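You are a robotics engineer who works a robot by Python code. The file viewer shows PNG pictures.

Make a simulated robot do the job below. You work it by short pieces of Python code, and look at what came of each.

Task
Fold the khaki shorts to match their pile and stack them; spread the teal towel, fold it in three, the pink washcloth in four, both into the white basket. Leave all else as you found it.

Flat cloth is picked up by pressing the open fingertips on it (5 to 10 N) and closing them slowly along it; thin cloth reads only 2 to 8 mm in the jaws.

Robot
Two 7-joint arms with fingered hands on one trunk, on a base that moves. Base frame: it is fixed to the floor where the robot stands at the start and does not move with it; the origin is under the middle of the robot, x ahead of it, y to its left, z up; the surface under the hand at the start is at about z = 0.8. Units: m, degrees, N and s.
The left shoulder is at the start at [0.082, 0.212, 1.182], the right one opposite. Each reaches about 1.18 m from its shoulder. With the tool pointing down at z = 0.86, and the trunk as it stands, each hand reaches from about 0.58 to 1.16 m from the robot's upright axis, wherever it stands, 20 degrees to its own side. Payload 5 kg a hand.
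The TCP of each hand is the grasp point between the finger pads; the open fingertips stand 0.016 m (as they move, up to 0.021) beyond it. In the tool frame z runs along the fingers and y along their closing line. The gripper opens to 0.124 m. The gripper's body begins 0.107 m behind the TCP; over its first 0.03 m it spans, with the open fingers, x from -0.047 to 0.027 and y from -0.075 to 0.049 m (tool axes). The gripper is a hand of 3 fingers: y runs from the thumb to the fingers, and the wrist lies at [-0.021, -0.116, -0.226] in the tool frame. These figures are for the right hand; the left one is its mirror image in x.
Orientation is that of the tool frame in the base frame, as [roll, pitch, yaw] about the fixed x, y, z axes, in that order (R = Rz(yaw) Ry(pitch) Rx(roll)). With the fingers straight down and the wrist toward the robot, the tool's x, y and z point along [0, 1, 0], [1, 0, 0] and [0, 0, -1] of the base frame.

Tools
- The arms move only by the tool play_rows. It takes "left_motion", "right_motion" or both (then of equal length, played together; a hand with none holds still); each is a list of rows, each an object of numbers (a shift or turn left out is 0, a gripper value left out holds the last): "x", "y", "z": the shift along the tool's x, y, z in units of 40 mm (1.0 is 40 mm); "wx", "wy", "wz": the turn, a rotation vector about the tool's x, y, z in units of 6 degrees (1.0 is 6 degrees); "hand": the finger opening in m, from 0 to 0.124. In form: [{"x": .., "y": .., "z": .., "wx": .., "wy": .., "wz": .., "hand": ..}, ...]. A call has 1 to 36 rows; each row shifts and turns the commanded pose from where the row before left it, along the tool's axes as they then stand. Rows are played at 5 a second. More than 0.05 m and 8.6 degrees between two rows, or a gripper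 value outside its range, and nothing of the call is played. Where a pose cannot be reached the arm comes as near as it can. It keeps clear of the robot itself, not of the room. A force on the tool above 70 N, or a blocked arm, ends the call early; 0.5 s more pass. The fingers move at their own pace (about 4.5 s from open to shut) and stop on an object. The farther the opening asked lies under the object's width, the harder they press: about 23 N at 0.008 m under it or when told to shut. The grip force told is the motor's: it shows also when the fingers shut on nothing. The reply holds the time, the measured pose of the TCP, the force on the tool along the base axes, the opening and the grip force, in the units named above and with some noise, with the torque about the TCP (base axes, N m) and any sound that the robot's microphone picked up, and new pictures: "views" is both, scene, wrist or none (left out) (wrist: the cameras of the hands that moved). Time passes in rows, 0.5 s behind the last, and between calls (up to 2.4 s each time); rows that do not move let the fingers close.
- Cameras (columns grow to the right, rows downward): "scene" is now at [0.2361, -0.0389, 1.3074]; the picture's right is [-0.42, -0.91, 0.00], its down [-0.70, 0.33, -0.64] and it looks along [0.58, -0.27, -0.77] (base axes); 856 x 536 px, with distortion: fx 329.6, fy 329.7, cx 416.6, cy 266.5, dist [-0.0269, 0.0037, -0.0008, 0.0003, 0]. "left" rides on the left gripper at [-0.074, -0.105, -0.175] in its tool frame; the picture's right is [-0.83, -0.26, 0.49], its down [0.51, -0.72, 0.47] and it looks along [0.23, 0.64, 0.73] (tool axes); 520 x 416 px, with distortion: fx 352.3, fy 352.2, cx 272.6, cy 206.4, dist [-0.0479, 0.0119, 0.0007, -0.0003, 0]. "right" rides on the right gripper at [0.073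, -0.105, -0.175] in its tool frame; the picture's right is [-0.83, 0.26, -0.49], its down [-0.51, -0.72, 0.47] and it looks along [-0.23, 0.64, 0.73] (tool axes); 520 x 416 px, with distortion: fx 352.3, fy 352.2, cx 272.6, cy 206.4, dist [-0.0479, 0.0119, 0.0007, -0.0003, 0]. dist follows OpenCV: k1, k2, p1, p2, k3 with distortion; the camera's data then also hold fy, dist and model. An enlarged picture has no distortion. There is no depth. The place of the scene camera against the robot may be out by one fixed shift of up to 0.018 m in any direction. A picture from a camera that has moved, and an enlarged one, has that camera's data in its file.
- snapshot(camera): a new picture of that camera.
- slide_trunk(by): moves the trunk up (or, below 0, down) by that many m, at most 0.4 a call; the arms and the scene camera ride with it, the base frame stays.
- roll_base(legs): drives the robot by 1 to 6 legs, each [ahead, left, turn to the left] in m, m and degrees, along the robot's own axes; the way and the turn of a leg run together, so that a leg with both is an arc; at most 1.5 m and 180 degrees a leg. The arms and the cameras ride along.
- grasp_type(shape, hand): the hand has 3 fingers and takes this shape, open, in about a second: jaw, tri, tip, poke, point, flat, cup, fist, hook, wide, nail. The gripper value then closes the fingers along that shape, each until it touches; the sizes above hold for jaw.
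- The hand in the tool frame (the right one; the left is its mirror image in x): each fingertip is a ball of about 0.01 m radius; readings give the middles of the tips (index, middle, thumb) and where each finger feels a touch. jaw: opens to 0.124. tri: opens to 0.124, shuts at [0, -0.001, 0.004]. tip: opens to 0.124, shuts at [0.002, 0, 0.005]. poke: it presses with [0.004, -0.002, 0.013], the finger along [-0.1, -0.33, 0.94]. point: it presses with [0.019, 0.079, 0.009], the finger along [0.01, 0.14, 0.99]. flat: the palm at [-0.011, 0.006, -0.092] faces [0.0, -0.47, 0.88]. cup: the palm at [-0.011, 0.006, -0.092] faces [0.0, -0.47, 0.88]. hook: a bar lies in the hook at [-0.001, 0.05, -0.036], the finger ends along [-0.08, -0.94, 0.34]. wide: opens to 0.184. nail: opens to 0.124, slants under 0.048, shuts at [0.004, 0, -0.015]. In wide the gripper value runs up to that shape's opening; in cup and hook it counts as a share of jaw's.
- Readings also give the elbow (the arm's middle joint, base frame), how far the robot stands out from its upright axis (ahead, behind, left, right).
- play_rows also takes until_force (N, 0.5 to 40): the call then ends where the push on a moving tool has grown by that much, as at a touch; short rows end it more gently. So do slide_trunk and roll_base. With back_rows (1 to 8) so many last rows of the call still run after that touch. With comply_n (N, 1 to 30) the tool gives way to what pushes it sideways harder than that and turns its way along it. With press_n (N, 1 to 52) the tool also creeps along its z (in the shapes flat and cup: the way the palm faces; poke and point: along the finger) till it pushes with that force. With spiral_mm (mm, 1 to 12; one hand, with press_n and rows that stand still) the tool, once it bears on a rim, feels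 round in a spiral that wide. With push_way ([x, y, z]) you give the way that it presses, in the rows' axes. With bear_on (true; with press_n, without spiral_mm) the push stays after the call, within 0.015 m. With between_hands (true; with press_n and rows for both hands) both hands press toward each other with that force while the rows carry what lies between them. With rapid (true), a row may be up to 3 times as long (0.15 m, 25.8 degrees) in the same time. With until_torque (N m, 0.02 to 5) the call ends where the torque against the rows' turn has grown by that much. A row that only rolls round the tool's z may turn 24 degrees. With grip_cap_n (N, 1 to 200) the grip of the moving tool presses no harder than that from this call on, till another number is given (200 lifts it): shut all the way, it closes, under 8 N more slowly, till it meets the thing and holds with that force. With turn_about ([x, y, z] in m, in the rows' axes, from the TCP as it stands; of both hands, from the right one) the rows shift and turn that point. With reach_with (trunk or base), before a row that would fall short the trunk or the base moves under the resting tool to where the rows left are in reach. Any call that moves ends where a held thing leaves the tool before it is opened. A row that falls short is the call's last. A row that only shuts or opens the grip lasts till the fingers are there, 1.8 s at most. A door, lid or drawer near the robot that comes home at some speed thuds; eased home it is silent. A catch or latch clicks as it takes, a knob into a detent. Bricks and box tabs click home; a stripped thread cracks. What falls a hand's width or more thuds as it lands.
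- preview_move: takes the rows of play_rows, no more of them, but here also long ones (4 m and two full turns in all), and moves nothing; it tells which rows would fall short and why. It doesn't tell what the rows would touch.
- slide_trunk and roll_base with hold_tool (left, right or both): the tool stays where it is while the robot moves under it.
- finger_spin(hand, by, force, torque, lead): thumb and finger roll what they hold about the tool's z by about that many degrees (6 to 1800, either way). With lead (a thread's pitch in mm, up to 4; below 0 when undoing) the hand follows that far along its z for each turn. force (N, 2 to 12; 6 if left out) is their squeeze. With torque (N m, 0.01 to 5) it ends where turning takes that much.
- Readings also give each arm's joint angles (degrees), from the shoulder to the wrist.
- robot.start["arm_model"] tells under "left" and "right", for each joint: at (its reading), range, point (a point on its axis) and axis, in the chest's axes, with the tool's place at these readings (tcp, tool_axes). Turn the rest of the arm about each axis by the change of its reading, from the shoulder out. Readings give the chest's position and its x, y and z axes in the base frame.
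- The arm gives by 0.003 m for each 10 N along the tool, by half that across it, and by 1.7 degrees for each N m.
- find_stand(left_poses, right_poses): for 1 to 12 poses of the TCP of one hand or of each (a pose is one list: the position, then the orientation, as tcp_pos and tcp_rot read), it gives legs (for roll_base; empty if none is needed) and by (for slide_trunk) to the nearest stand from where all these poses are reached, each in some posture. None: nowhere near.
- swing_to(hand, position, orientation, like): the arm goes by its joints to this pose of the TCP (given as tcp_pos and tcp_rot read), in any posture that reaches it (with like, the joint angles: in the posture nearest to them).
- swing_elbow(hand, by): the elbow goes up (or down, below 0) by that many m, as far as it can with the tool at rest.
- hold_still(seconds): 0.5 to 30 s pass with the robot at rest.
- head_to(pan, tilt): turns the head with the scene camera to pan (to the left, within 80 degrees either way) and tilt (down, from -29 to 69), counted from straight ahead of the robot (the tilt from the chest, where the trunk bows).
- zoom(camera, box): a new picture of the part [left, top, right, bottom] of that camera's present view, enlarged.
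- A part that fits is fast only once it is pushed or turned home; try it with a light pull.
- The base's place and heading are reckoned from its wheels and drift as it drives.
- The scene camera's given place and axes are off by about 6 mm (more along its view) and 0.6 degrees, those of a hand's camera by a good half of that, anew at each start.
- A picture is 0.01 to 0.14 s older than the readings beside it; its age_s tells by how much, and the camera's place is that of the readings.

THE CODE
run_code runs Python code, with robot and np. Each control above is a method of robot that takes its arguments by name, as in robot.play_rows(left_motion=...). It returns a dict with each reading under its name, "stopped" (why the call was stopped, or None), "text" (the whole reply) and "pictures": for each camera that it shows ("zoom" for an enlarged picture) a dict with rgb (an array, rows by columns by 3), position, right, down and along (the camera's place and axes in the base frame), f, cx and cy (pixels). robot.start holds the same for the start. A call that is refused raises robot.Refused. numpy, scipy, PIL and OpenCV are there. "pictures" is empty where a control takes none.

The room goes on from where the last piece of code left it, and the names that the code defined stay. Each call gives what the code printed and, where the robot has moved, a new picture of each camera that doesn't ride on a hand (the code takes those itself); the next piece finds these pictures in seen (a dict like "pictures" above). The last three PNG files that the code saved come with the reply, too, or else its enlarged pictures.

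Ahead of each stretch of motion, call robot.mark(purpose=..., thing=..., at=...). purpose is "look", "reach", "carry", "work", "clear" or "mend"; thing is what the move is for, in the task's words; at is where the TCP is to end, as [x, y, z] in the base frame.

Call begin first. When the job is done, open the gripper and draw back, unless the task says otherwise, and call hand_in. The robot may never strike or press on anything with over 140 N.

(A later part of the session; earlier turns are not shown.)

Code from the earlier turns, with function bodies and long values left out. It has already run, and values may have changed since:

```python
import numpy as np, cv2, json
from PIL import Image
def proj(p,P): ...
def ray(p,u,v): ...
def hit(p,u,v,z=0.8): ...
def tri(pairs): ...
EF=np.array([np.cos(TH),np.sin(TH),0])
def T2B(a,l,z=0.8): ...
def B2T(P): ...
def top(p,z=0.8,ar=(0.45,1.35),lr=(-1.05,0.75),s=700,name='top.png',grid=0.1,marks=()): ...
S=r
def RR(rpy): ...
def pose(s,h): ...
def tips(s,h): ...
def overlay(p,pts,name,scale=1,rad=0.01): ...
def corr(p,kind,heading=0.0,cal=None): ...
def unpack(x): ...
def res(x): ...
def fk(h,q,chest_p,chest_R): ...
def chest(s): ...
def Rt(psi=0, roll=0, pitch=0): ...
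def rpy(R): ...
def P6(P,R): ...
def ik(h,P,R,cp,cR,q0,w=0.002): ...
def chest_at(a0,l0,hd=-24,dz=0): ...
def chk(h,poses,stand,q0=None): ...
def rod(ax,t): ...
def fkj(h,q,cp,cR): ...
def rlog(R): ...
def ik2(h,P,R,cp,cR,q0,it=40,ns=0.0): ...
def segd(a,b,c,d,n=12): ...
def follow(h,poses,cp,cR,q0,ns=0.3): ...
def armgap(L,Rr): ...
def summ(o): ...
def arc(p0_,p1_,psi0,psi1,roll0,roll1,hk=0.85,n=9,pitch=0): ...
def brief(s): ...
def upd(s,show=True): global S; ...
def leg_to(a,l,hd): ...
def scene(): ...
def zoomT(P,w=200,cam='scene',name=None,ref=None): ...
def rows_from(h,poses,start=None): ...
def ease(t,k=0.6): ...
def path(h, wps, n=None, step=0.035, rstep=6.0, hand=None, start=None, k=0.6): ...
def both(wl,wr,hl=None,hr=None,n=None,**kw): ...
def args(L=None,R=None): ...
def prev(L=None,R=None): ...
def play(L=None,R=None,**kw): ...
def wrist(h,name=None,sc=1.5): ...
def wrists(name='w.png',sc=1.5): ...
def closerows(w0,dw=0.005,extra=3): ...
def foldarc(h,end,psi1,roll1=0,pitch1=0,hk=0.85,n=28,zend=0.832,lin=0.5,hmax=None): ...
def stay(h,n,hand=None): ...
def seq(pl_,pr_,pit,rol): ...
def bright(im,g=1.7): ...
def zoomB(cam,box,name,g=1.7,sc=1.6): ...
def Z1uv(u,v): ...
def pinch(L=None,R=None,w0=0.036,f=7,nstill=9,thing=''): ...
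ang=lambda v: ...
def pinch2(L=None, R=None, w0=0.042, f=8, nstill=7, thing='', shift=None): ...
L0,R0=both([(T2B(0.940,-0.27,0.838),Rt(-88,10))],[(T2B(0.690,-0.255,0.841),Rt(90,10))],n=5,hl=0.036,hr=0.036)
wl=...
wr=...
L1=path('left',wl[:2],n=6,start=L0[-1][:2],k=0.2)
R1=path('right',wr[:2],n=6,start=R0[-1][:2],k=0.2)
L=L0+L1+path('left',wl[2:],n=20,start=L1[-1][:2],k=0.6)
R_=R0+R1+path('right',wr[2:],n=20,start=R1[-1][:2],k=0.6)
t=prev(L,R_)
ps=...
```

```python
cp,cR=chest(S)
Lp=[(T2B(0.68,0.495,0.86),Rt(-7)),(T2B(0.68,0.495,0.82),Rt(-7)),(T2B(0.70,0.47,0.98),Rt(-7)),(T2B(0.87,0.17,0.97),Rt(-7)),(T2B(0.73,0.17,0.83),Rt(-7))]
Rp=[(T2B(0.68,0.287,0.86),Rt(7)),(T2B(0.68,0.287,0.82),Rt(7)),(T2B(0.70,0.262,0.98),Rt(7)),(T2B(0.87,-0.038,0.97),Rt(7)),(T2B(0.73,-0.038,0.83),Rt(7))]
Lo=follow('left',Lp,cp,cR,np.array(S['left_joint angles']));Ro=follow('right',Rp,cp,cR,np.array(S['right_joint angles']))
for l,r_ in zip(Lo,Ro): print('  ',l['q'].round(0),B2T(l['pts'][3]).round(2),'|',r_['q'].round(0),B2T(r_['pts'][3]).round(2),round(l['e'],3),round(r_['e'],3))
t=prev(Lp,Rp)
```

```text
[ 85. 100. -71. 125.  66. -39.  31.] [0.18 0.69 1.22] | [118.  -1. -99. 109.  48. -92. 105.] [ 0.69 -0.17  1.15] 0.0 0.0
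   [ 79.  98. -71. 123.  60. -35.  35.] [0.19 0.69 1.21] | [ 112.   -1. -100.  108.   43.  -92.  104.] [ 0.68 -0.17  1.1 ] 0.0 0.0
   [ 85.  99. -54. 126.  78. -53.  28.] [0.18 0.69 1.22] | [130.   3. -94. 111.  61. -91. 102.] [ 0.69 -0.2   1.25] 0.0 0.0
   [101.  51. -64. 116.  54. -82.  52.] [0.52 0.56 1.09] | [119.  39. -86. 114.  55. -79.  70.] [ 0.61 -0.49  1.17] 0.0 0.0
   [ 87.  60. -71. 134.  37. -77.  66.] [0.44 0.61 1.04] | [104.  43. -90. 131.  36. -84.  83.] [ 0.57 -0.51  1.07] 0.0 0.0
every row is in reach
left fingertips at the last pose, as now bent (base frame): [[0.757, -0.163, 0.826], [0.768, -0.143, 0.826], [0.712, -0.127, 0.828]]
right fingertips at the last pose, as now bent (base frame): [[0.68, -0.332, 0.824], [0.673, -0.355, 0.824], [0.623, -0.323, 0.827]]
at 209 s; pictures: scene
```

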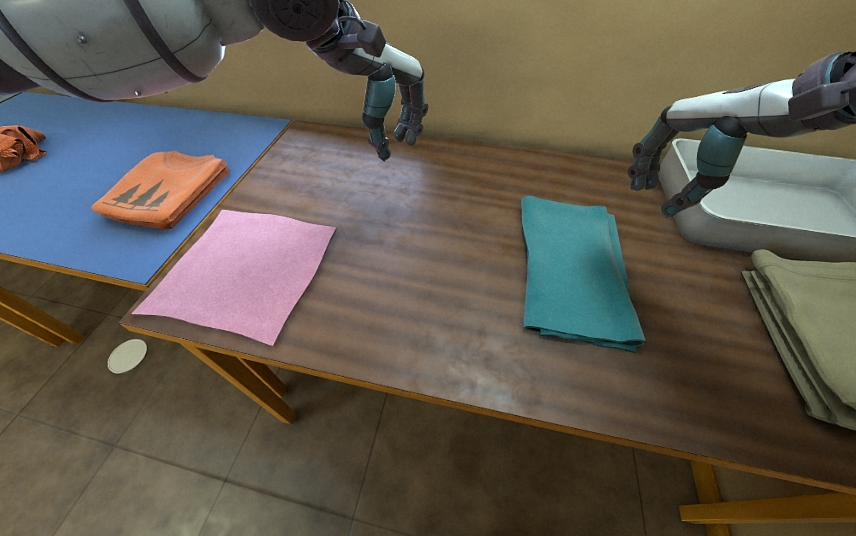

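```python
L,R_=both([(T2B(0.74,0.40,0.95),Rt(-14)),(T2B(0.68,0.495,0.852),Rt(-7))],[(T2B(0.73,0.14,0.95),Rt(13)),(T2B(0.679,0.287,0.852),Rt(7))],hl=0.048,hr=0.048)
t=prev(L,R_)
if 'every row' in t['text']:
    robot.mark(purpose='reach',thing='pink washcloth, middle line',at=L[-1][0].tolist())
    play(L,R_)
    pl,pr=wrists();mk=[B2T(x) for h in('left','right') for x in tips(S,h)]
    top(pl,z=0.806,ar=(0.5,0.86),lr=(0.22,0.58),s=2000,name='t1.png',grid=0.02,marks=mk)
    top(pr,z=0.806,ar=(0.5,0.86),lr=(0.22,0.58),s=2000,name='t2.png',grid=0.02,marks=mk);print(np.round(mk,4))
```

```text
every row is in reach
left fingertips at the last pose, as now bent (base frame): [[0.842, 0.155, 0.849], [0.854, 0.174, 0.849], [0.797, 0.191, 0.851]]
right fingertips at the last pose, as now bent (base frame): [[0.766, -0.015, 0.846], [0.759, -0.037, 0.846], [0.709, -0.005, 0.848]]
t=213.8 stop=None
 l T[0.6795 0.495  0.8536] F[ 0.4  0.2 -0.2] w=0.0487 gf=0.0 q=[111  99 -95 125  66 -42  28] elbT[0.17 0.69 1.19]
 r T[0.6783 0.2873 0.8515] F[-0.2  0.1 -0.1] w=0.0473 gf=0.0 q=[ 103    0  -88  109   36 -102   94] elbT[ 0.67 -0.18  1.03]
 base T[ 0.131 -0.002] hd -24.0 chest z 1.192
 extra {"left joints allow a turn about the tool's z of": [200.0, -130.0], "right joints allow a turn about the tool's z of": [80.0, -260.0]}
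[[0.7125 0.4829 0.8483]
 [0.7143 0.5054 0.8484]
 [0.6451 0.4995 0.851 ]
 [0.7111 0.2997 0.8463]
 [0.7134 0.2754 0.8461]
 [0.6442 0.2836 0.8488]]
at 214 s; pictures: scene, w.png, t1.png, t2.png
```

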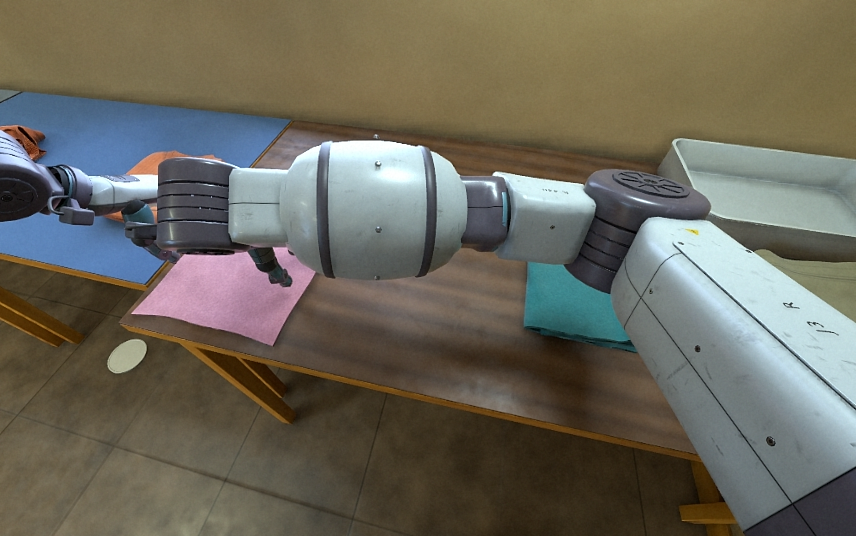

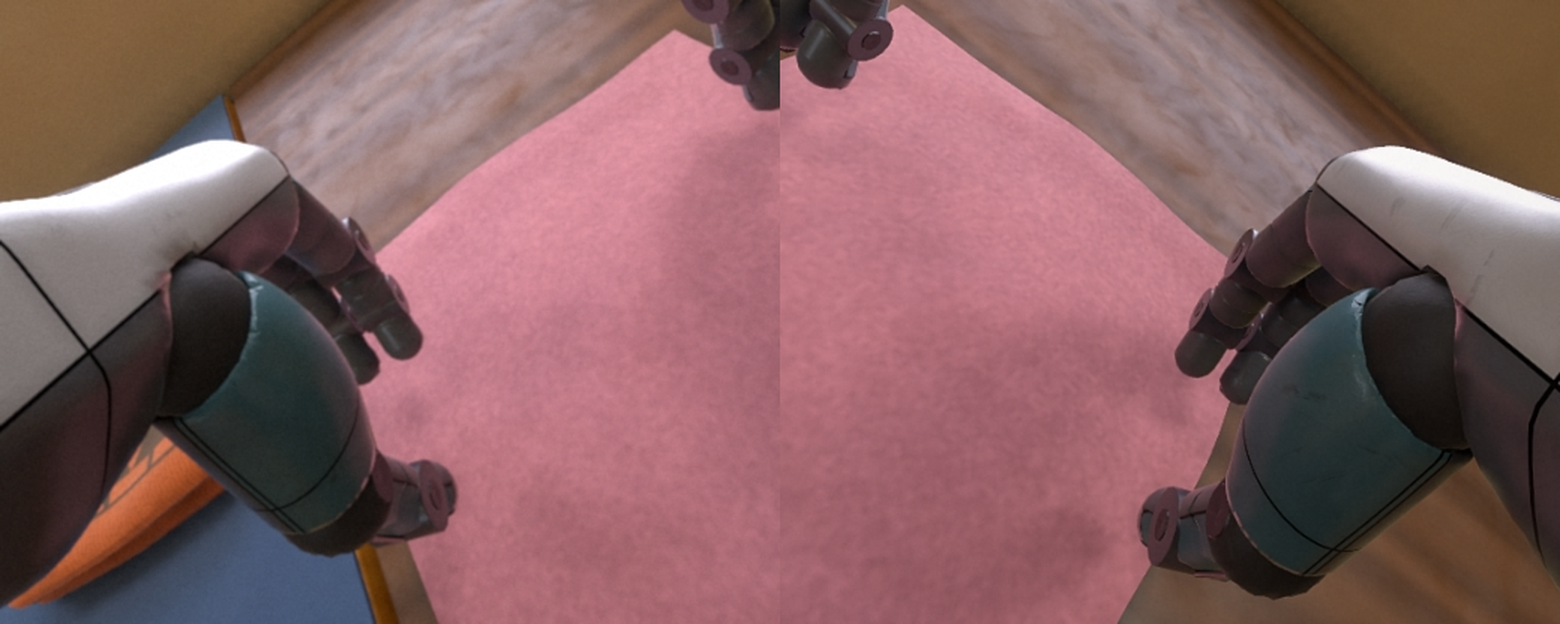

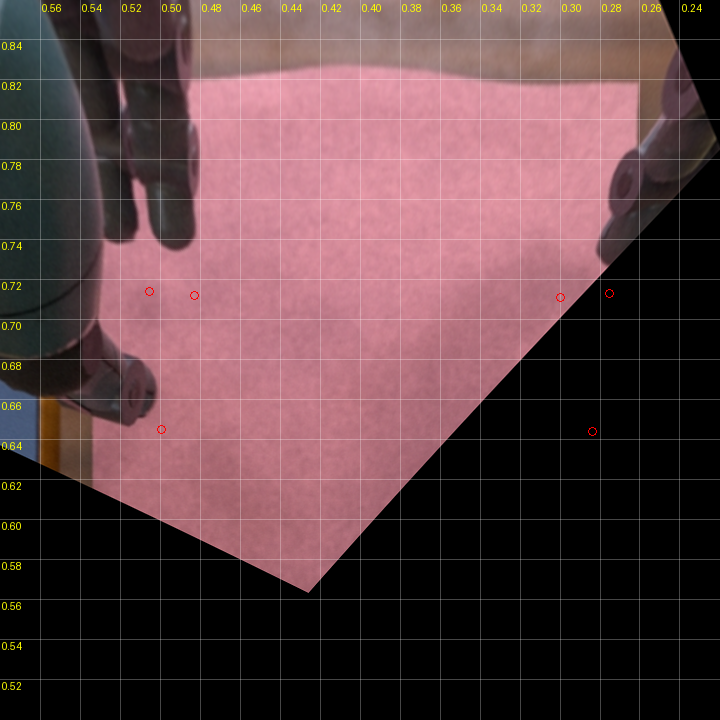

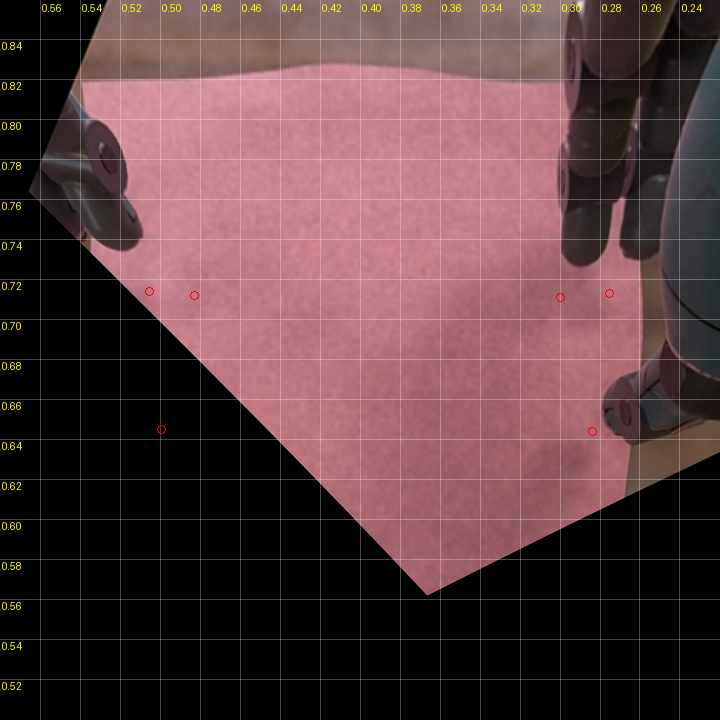

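```python
L,R_=both([(T2B(0.684,0.503,0.832),Rt(-6))],[(T2B(0.681,0.288,0.832),Rt(6))],n=2)
ok=pinch2(L,R_,w0=0.048,nstill=7,thing='pink washcloth, pinch the middle line')
pl,pr=wrists()
```

```text
t=216.1 stop=None
 l T[0.6844 0.503  0.8175] F[0.9 1.7 9.9] w=0.0456 gf=0.2 q=[108  97 -97 122  60 -39  32] elbT[0.18 0.69 1.18]
 r T[0.6814 0.2874 0.8212] F[ 0.5 -0.3  8.8] w=0.0458 gf=0.1 q=[ 101    0  -90  107   33 -100   95] elbT[ 0.66 -0.18  1.01]
 base T[ 0.131 -0.002] hd -24.0 chest z 1.192
 extra {'left_mean force': [1.21, 0.57, 4.63], 'right_mean force': [0.56, -0.22, 5.9], "left joints allow a turn about the tool's z of": [200.0, -140.0], "right joints allow a turn about the tool's z of": [80.0, -260.0]}
t=220.2 stop=None
 l T[0.6845 0.502  0.8165] F[ 1.6 -1.7 10.1] w=0.0070 gf=23.2 q=[108  98 -97 123  60 -38  33] elbT[0.18 0.69 1.18]
 r T[0.6809 0.2877 0.8208] F[0.1 2.  9.6] w=0.0127 gf=22.8 q=[ 101    0  -90  107   33 -100   95] elbT[ 0.66 -0.18  1.01]
 base T[ 0.131 -0.002] hd -24.0 chest z 1.192
 extra {'left_mean force': [0.7, -1.03, 7.76], 'right_mean force': [1.04, 1.13, 7.83], "left joints allow a turn about the tool's z of": [200.0, -140.0], "right joints allow a turn about the tool's z of": [80.0, -260.0]}
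at 220 s; pictures: scene, w.png
```

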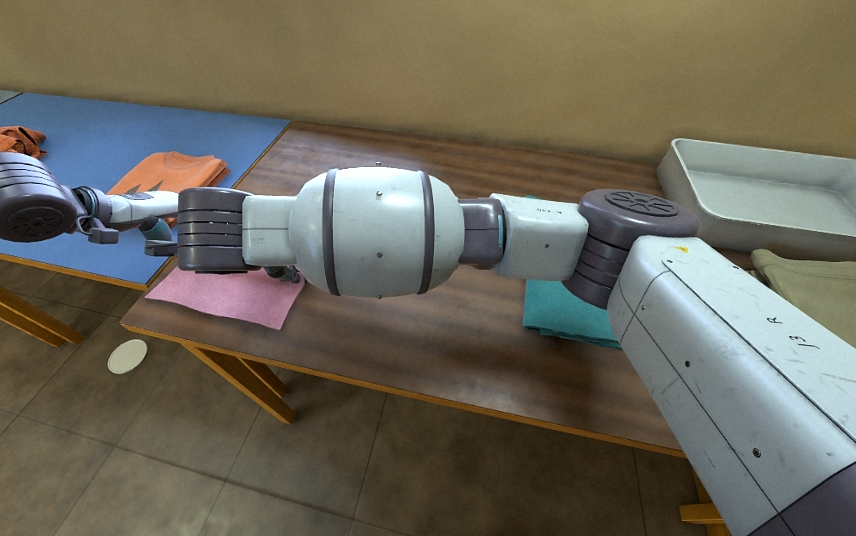

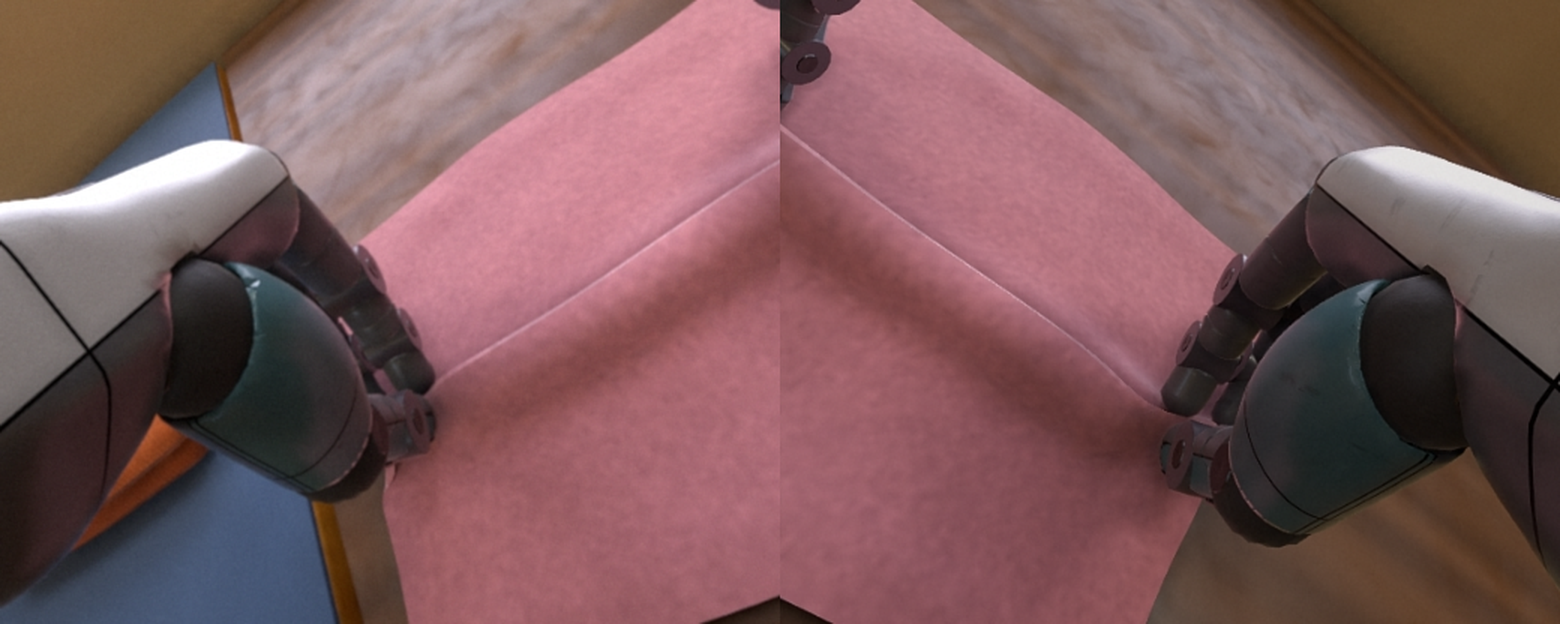

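```python
L,R_=both([(T2B(0.686,0.502,0.90),Rt(-6)),(T2B(0.71,0.475,0.975),Rt(-6)),(T2B(0.82,0.33,0.99),Rt(-6)),(T2B(0.92,0.21,0.965),Rt(-6))],
          [(T2B(0.683,0.287,0.904),Rt(6)),(T2B(0.708,0.259,0.979),Rt(6)),(T2B(0.819,0.114,0.994),Rt(6)),(T2B(0.92,-0.006,0.969),Rt(6))],n=22,k=0.7)
t=prev(L,R_)
if 'every row' in t['text']:
    robot.mark(purpose='work',thing='pink washcloth, first fold',at=L[-1][0].tolist())
    play(L,R_)
    pl,pr=wrists();z=zoomT(T2B(0.9,0.1,0.89),w=240,name='z1.png')
```

```text
every row is in reach
left fingertips at the last pose, as now bent (base frame): [[0.933, -0.195, 0.953], [0.943, -0.175, 0.955], [0.92, -0.181, 0.957]]
right fingertips at the last pose, as now bent (base frame): [[0.853, -0.375, 0.961], [0.848, -0.399, 0.961], [0.829, -0.375, 0.964]]
t=225.2 stop=None
 l T[0.9198 0.2111 0.9576] F[ 0.2  0.2 -0.2] w=0.0029 gf=22.7 q=[117  54 -84 108  60 -69  52] elbT[0.52 0.58 1.16]
 r T[ 0.9199 -0.0056  0.9656] F[-0.2  0.2 -0.2] w=0.0091 gf=22.5 q=[115  33 -82 104  53 -81  66] elbT[ 0.63 -0.44  1.14]
 base T[ 0.131 -0.002] hd -24.0 chest z 1.192
 extra {"left joints allow a turn about the tool's z of": [200.0, -130.0], "right joints allow a turn about the tool's z of": [120.0, -210.0]}
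at 227 s; pictures: scene, w.png, z1.png
```

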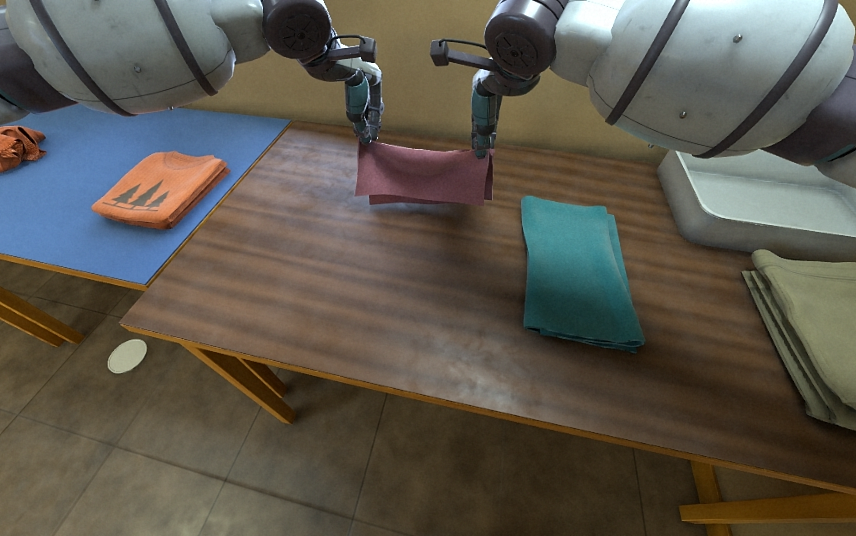

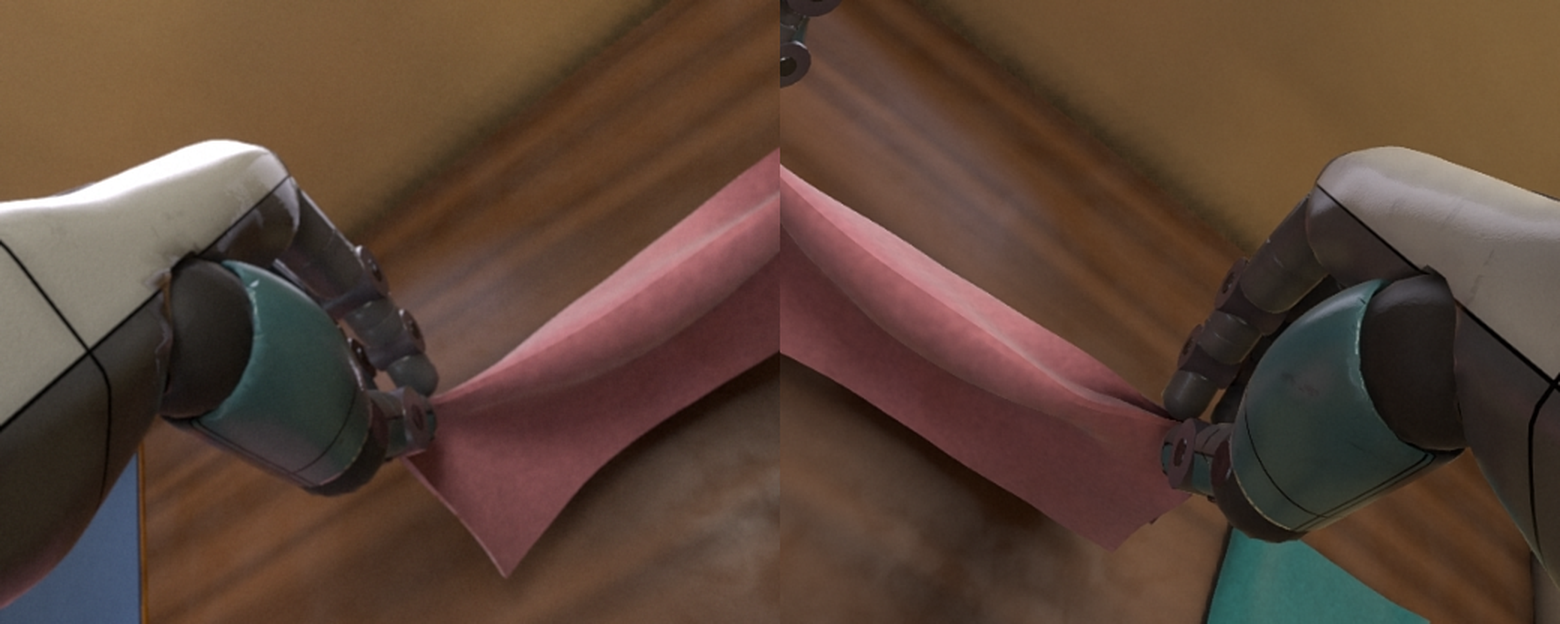

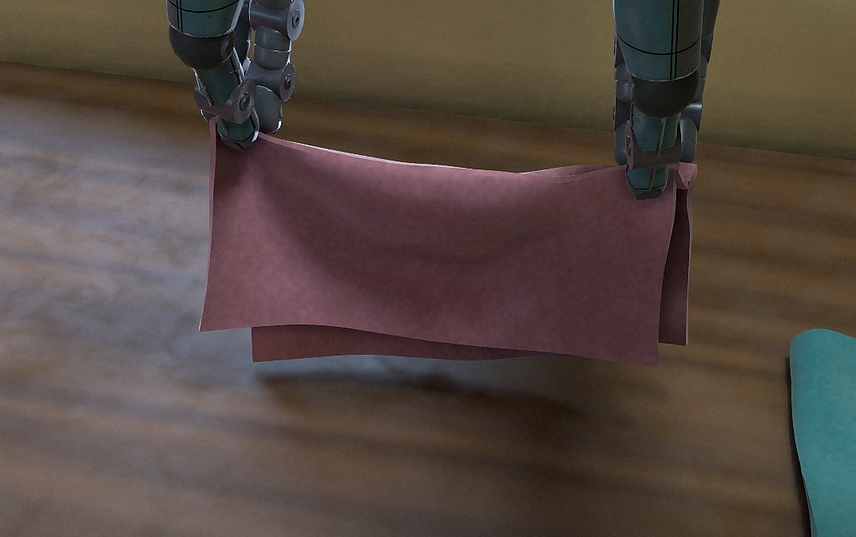

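```python
NL,e1=tri([(z,201,331),(pl,505/1.5,577/1.5)]);NR,e2=tri([(z,657,365),(pr,(1113-780)/1.5,551/1.5)])
print(B2T(NL).round(3),e1,B2T(NR).round(3),e2)
for nm,uv in dict(FL=(253,362),FR=(687,345)).items():
    d=ray(z,*uv);print(nm,[B2T(z['position']+d*((a_-B2T(z['position'])[0])/(d@EF))).round(3) for a_ in(0.90,0.92,0.94,0.96)])
z2=zoomT(T2B(0.92,0.21,0.92),w=120);Image.fromarray(bright(z2['rgb'],1.6)).save('z1.png')
z3=zoomB('left',[220,200,420,400],'z2.png',g=1.8,sc=1.6)
z4=zoomT(T2B(0.92,-0.01,0.92),w=120);Image.fromarray(bright(z4['rgb'],1.6)).save('z3.png')
```

```text
[0.872 0.233 0.847] [np.float64(1.9334356208227118e-05), np.float64(1.9334356208207446e-05)] [ 0.896 -0.033  0.848] [np.float64(0.0006337869691131463), np.float64(0.00063378696911295)]
FL [array([0.9  , 0.215, 0.803]), array([0.92 , 0.223, 0.784]), array([0.94 , 0.231, 0.766]), array([0.96 , 0.239, 0.747])]
FR [array([ 0.9  , -0.048,  0.862]), array([ 0.92 , -0.05 ,  0.846]), array([ 0.94 , -0.051,  0.83 ]), array([ 0.96 , -0.053,  0.813])]
at 227 s; pictures: z1.png, z2.png, z3.png
```

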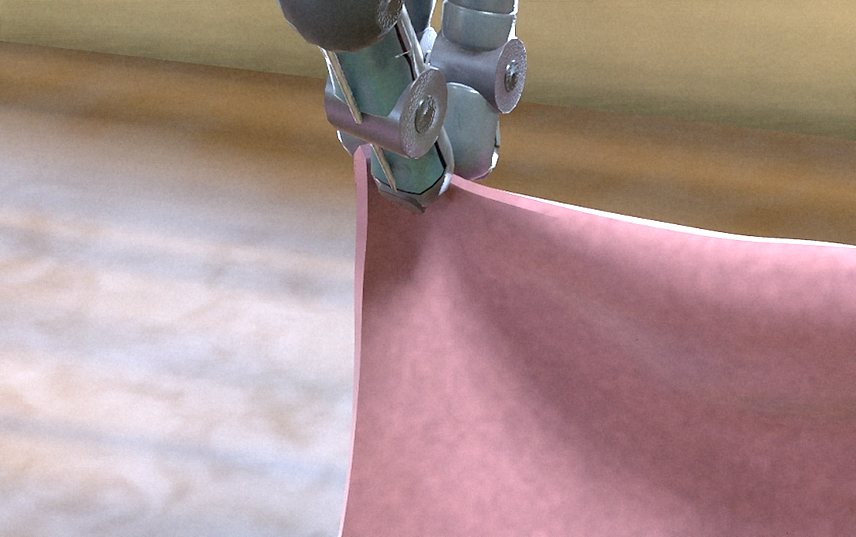

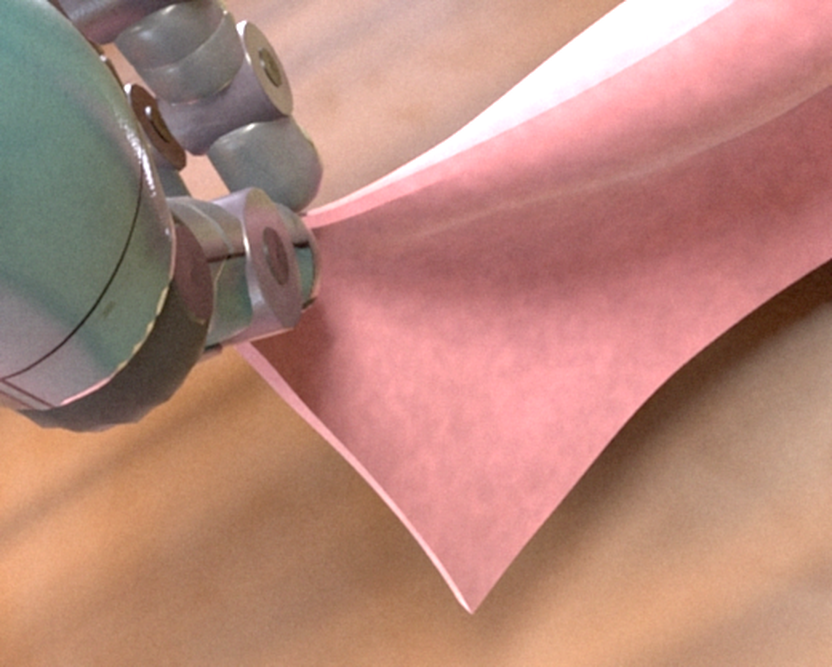

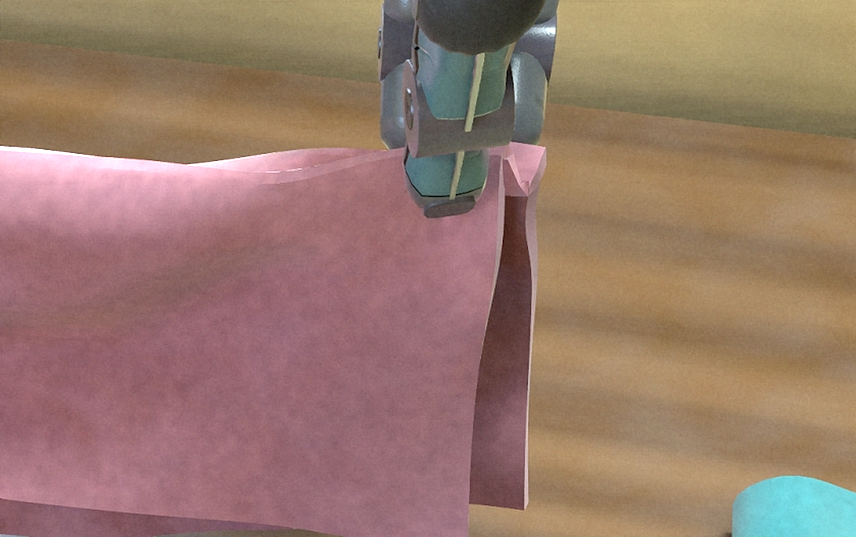

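```python
L,R_=both([(T2B(0.917,0.211,0.914),Rt(-6))],[(T2B(0.903,-0.005,0.945),Rt(6)),(T2B(0.90,-0.005,0.92),Rt(6))],n=5,k=0.5)
robot.mark(purpose='work',thing='pink washcloth, lay the first fold',at=T2B(0.985,0.211,0.83).tolist())
play(L,R_)
pl,pr=wrists();z=zoomT(T2B(0.9,0.1,0.85),w=220);Image.fromarray(bright(z['rgb'],1.4)).save('z1.png')
top(z,z=0.804,ar=(0.8,1.05),lr=(-0.1,0.3),s=2000,name='top.png',grid=0.02);
```

```text
t=228.1 stop=None
 l T[0.9176 0.2099 0.9144] F[ 0.2 -0.  -0.3] w=0.0029 gf=22.8 q=[114  54 -86 108  56 -66  54] elbT[0.51 0.58 1.14]
 r T[ 0.8999 -0.0054  0.92  ] F[-0.2  0.4 -0.4] w=0.0089 gf=23.2 q=[112  34 -84 108  49 -80  69] elbT[ 0.63 -0.45  1.12]
 base T[ 0.131 -0.002] hd -24.0 chest z 1.193
 extra {"left joints allow a turn about the tool's z of": [200.0, -130.0], "right joints allow a turn about the tool's z of": [110.0, -220.0]}
at 228 s; pictures: scene, w.png, z1.png, top.png
```

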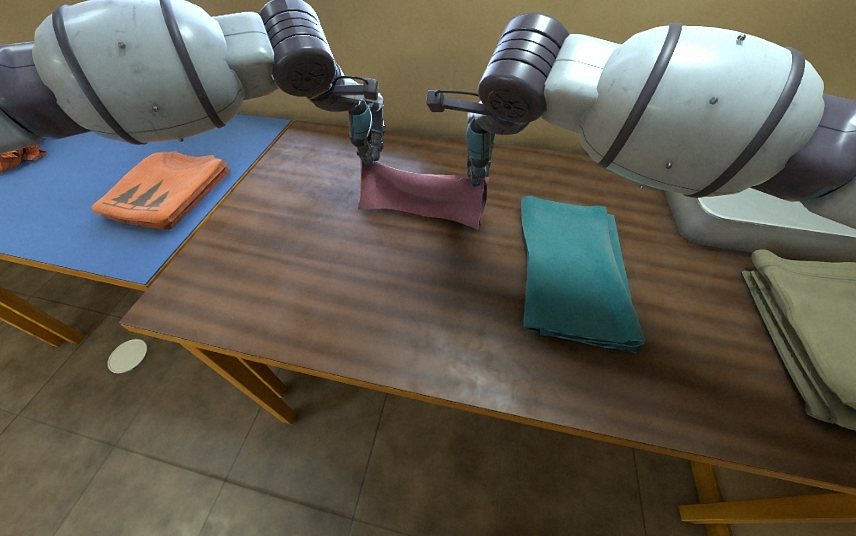

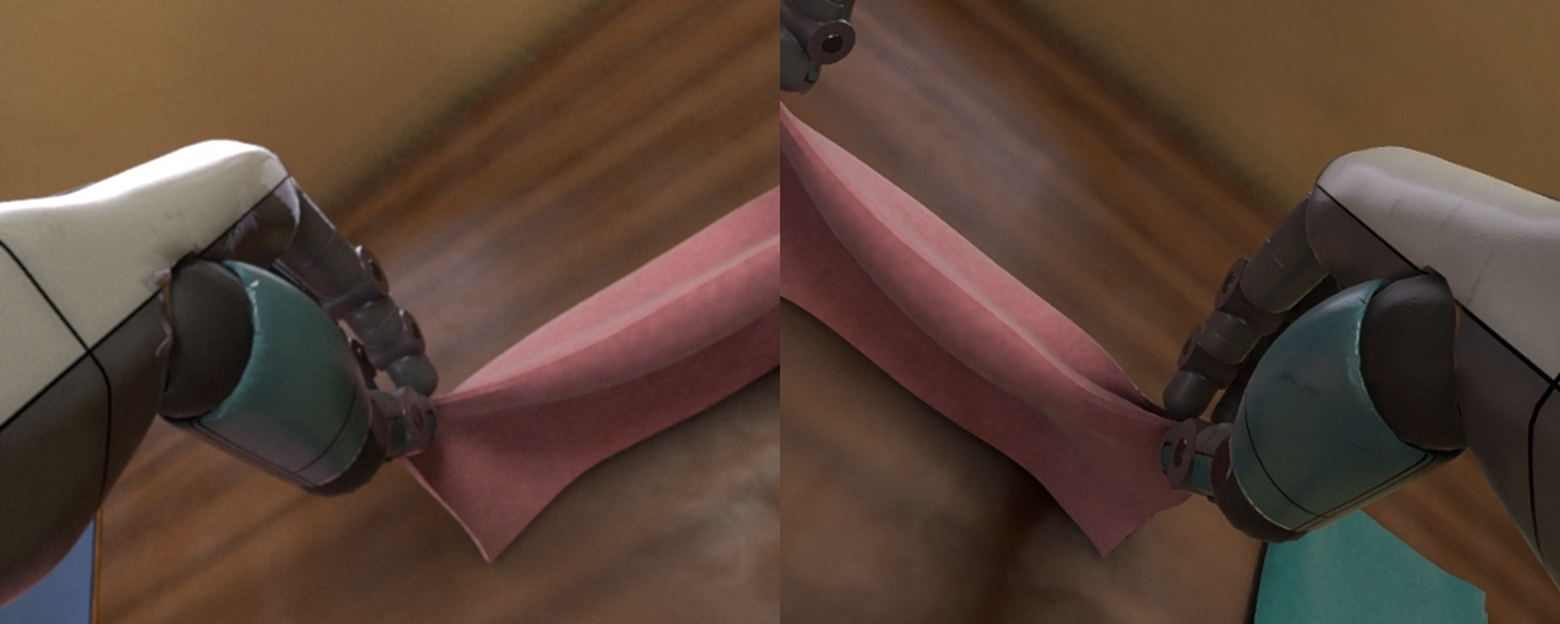

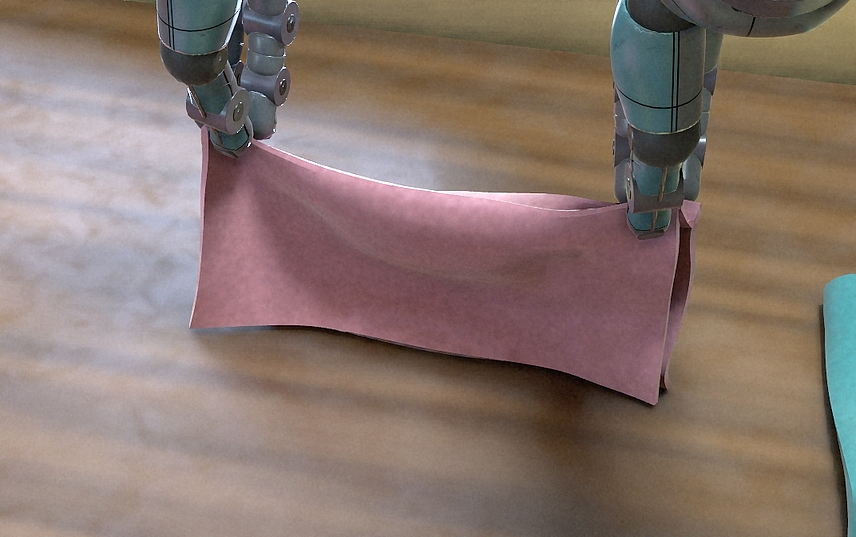

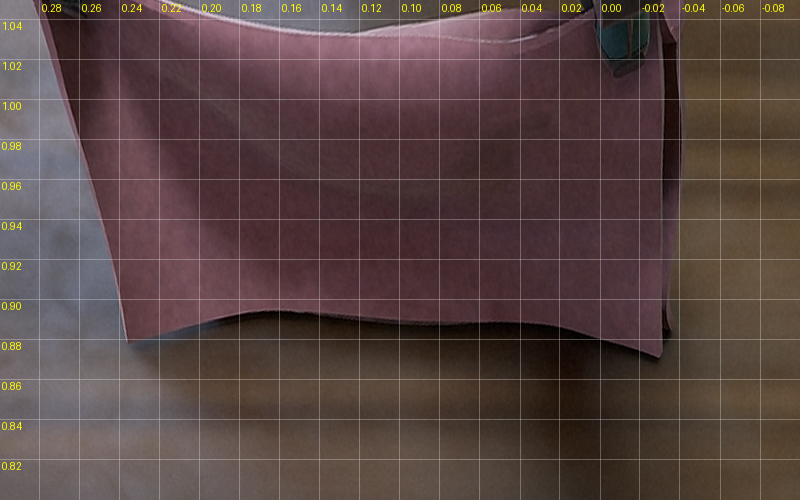

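```python
L,R_=both([(T2B(0.945,0.21,0.878),Rt(-6)),(T2B(0.985,0.21,0.829),Rt(-6,0,5))],[(T2B(0.935,-0.005,0.882),Rt(6)),(T2B(0.982,-0.005,0.834),Rt(6,0,5))],n=8,k=0.4)
play(L,R_)
pl,pr=wrists();z=zoomT(T2B(0.93,0.1,0.83),w=220);Image.fromarray(bright(z['rgb'],1.3)).save('z1.png')
top(z,z=0.807,ar=(0.8,1.08),lr=(-0.1,0.3),s=2000,name='top.png',grid=0.02);
```

```text
t=230.4 stop=None
 l T[0.9844 0.2098 0.8288] F[0.3 0.  0.3] w=0.0029 gf=22.5 q=[110  46 -88  92  60 -60  46] elbT[0.56 0.53 1.11]
 r T[ 0.9818 -0.0045  0.8338] F[-0.3  0.3  0.3] w=0.0089 gf=22.6 q=[108  28 -85  89  52 -70  60] elbT[ 0.64 -0.41  1.09]
 base T[ 0.131 -0.002] hd -24.0 chest z 1.192
 extra {"left joints allow a turn about the tool's z of": [150.0, -160.0], "right joints allow a turn about the tool's z of": [140.0, -140.0]}
at 230 s; pictures: scene, w.png, z1.png, top.png
```

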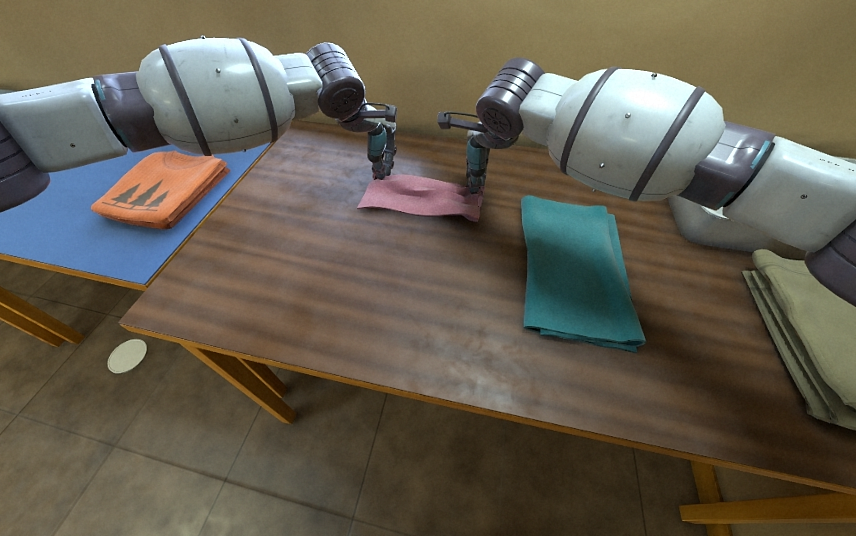

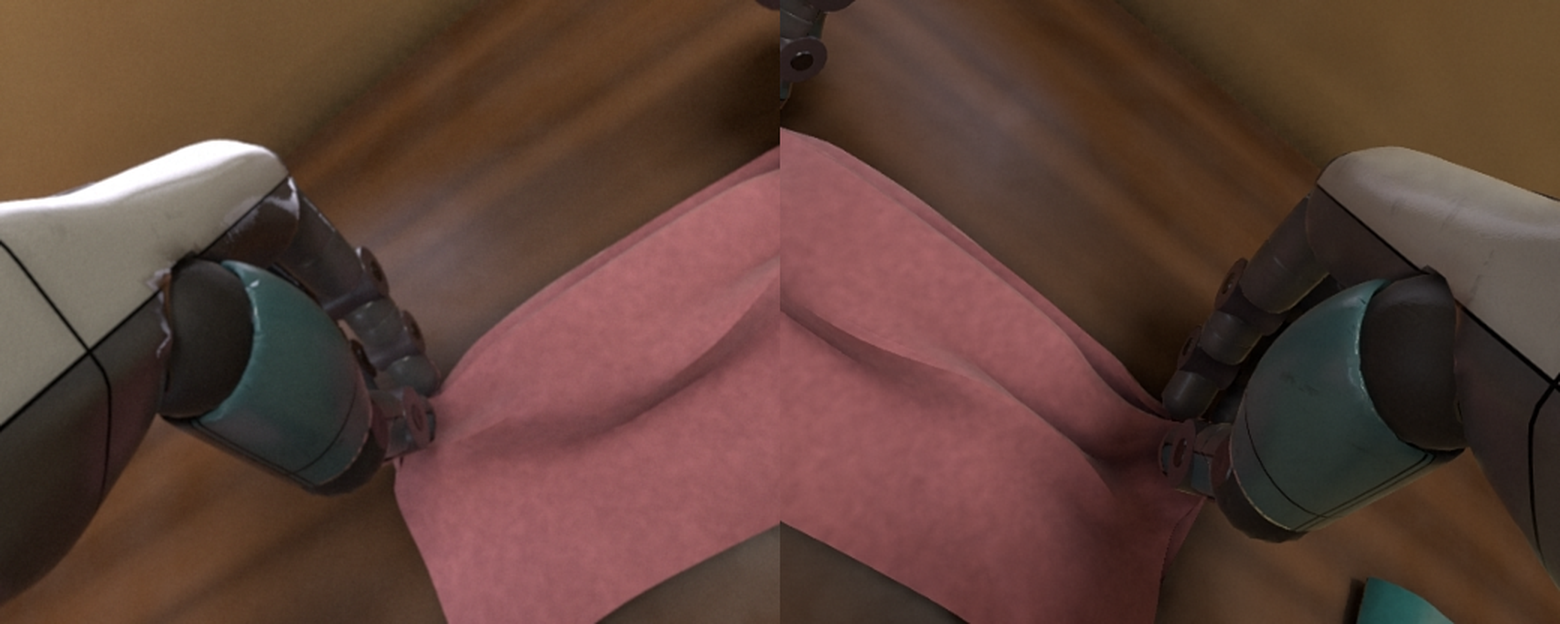

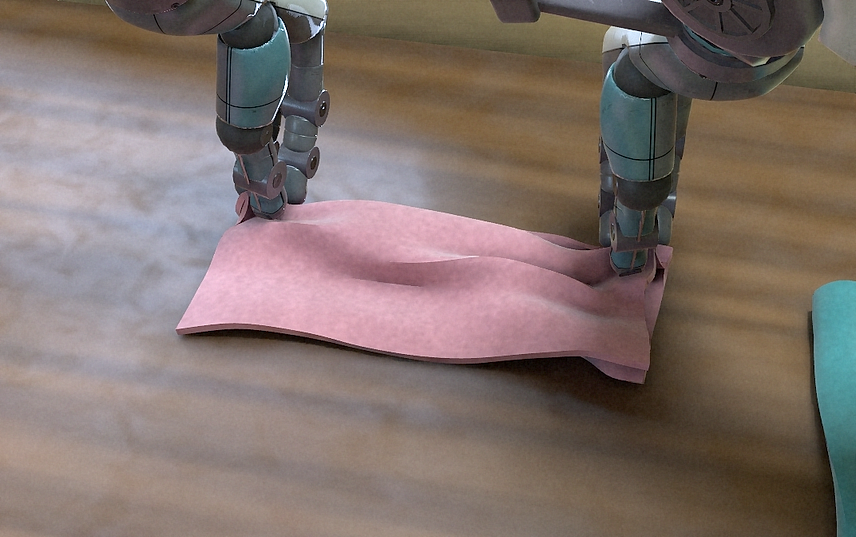

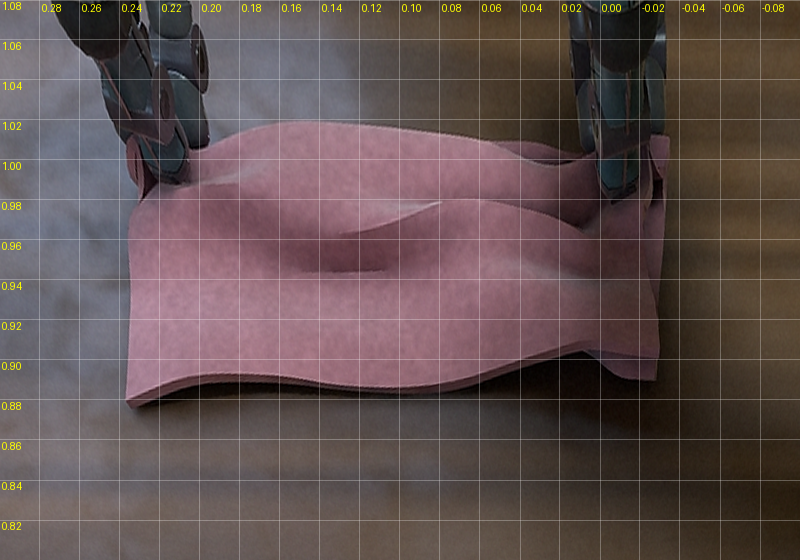

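```python
L0,R0=both([(T2B(0.997,0.212,0.829),Rt(-6,0,5))],[(T2B(0.999,-0.007,0.833),Rt(6,0,5))],n=2)
L0+=[(L0[-1][0],L0[-1][1],0.036)]*5;R0+=[(R0[-1][0],R0[-1][1],0.036)]*5
L1=path('left',[(T2B(1.055,0.212,0.83),Rt(-6))],n=5,start=L0[-1][:2],k=0.2);R1=path('right',[(T2B(1.057,-0.007,0.834),Rt(6))],n=5,start=R0[-1][:2],k=0.2)
L=L0+L1+path('left',[(T2B(1.05,0.215,0.885),Rt(-12)),(T2B(0.98,0.2,0.95),Rt(-50))],n=11,start=L1[-1][:2]);R_=R0+R1+path('right',[(T2B(1.05,-0.02,0.89),Rt(6)),(T2B(0.90,-0.24,1.0),Rt(8))],n=11,start=R1[-1][:2])
t=prev(L,R_)
if 'every row' in t['text']:
    robot.mark(purpose='clear',thing='pink washcloth',at=L[-1][0].tolist())
    play(L,R_)
    pl,pr=wrists();z=zoomT(T2B(0.93,0.1,0.83),w=180);Image.fromarray(bright(z['rgb'],1.2)).resize((1284,804)).save('z1.png')
    top(z,z=0.807,ar=(0.8,1.08),lr=(-0.1,0.3),s=2000,name='top.png',grid=0.02);
```

```text
every row is in reach
left fingertips at the last pose, as now bent (base frame): [[0.972, -0.229, 0.945], [0.994, -0.219, 0.947], [0.973, -0.211, 0.948]]
right fingertips at the last pose, as now bent (base frame): [[0.738, -0.581, 0.995], [0.734, -0.604, 0.995], [0.716, -0.582, 0.997]]
t=236.6 stop=None
 l T[0.9795 0.2005 0.9504] F[ 0.8  0.  -0.3] w=0.0372 gf=0.0 q=[114  48 -79  87  93 -59 -14] elbT[0.55 0.54 1.14]
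 r T[ 0.8998 -0.2401  0.9992] F[-0.3  0.3 -0.1] w=0.0360 gf=0.0 q=[116  58 -78 111  64 -72  47] elbT[ 0.49 -0.6   1.16]
 base T[ 0.131 -0.002] hd -24.0 chest z 1.192
 extra {"left joints allow a turn about the tool's z of": [140.0, -190.0], "right joints allow a turn about the tool's z of": [150.0, -200.0]}
at 237 s; pictures: scene, w.png, z1.png, top.png
```

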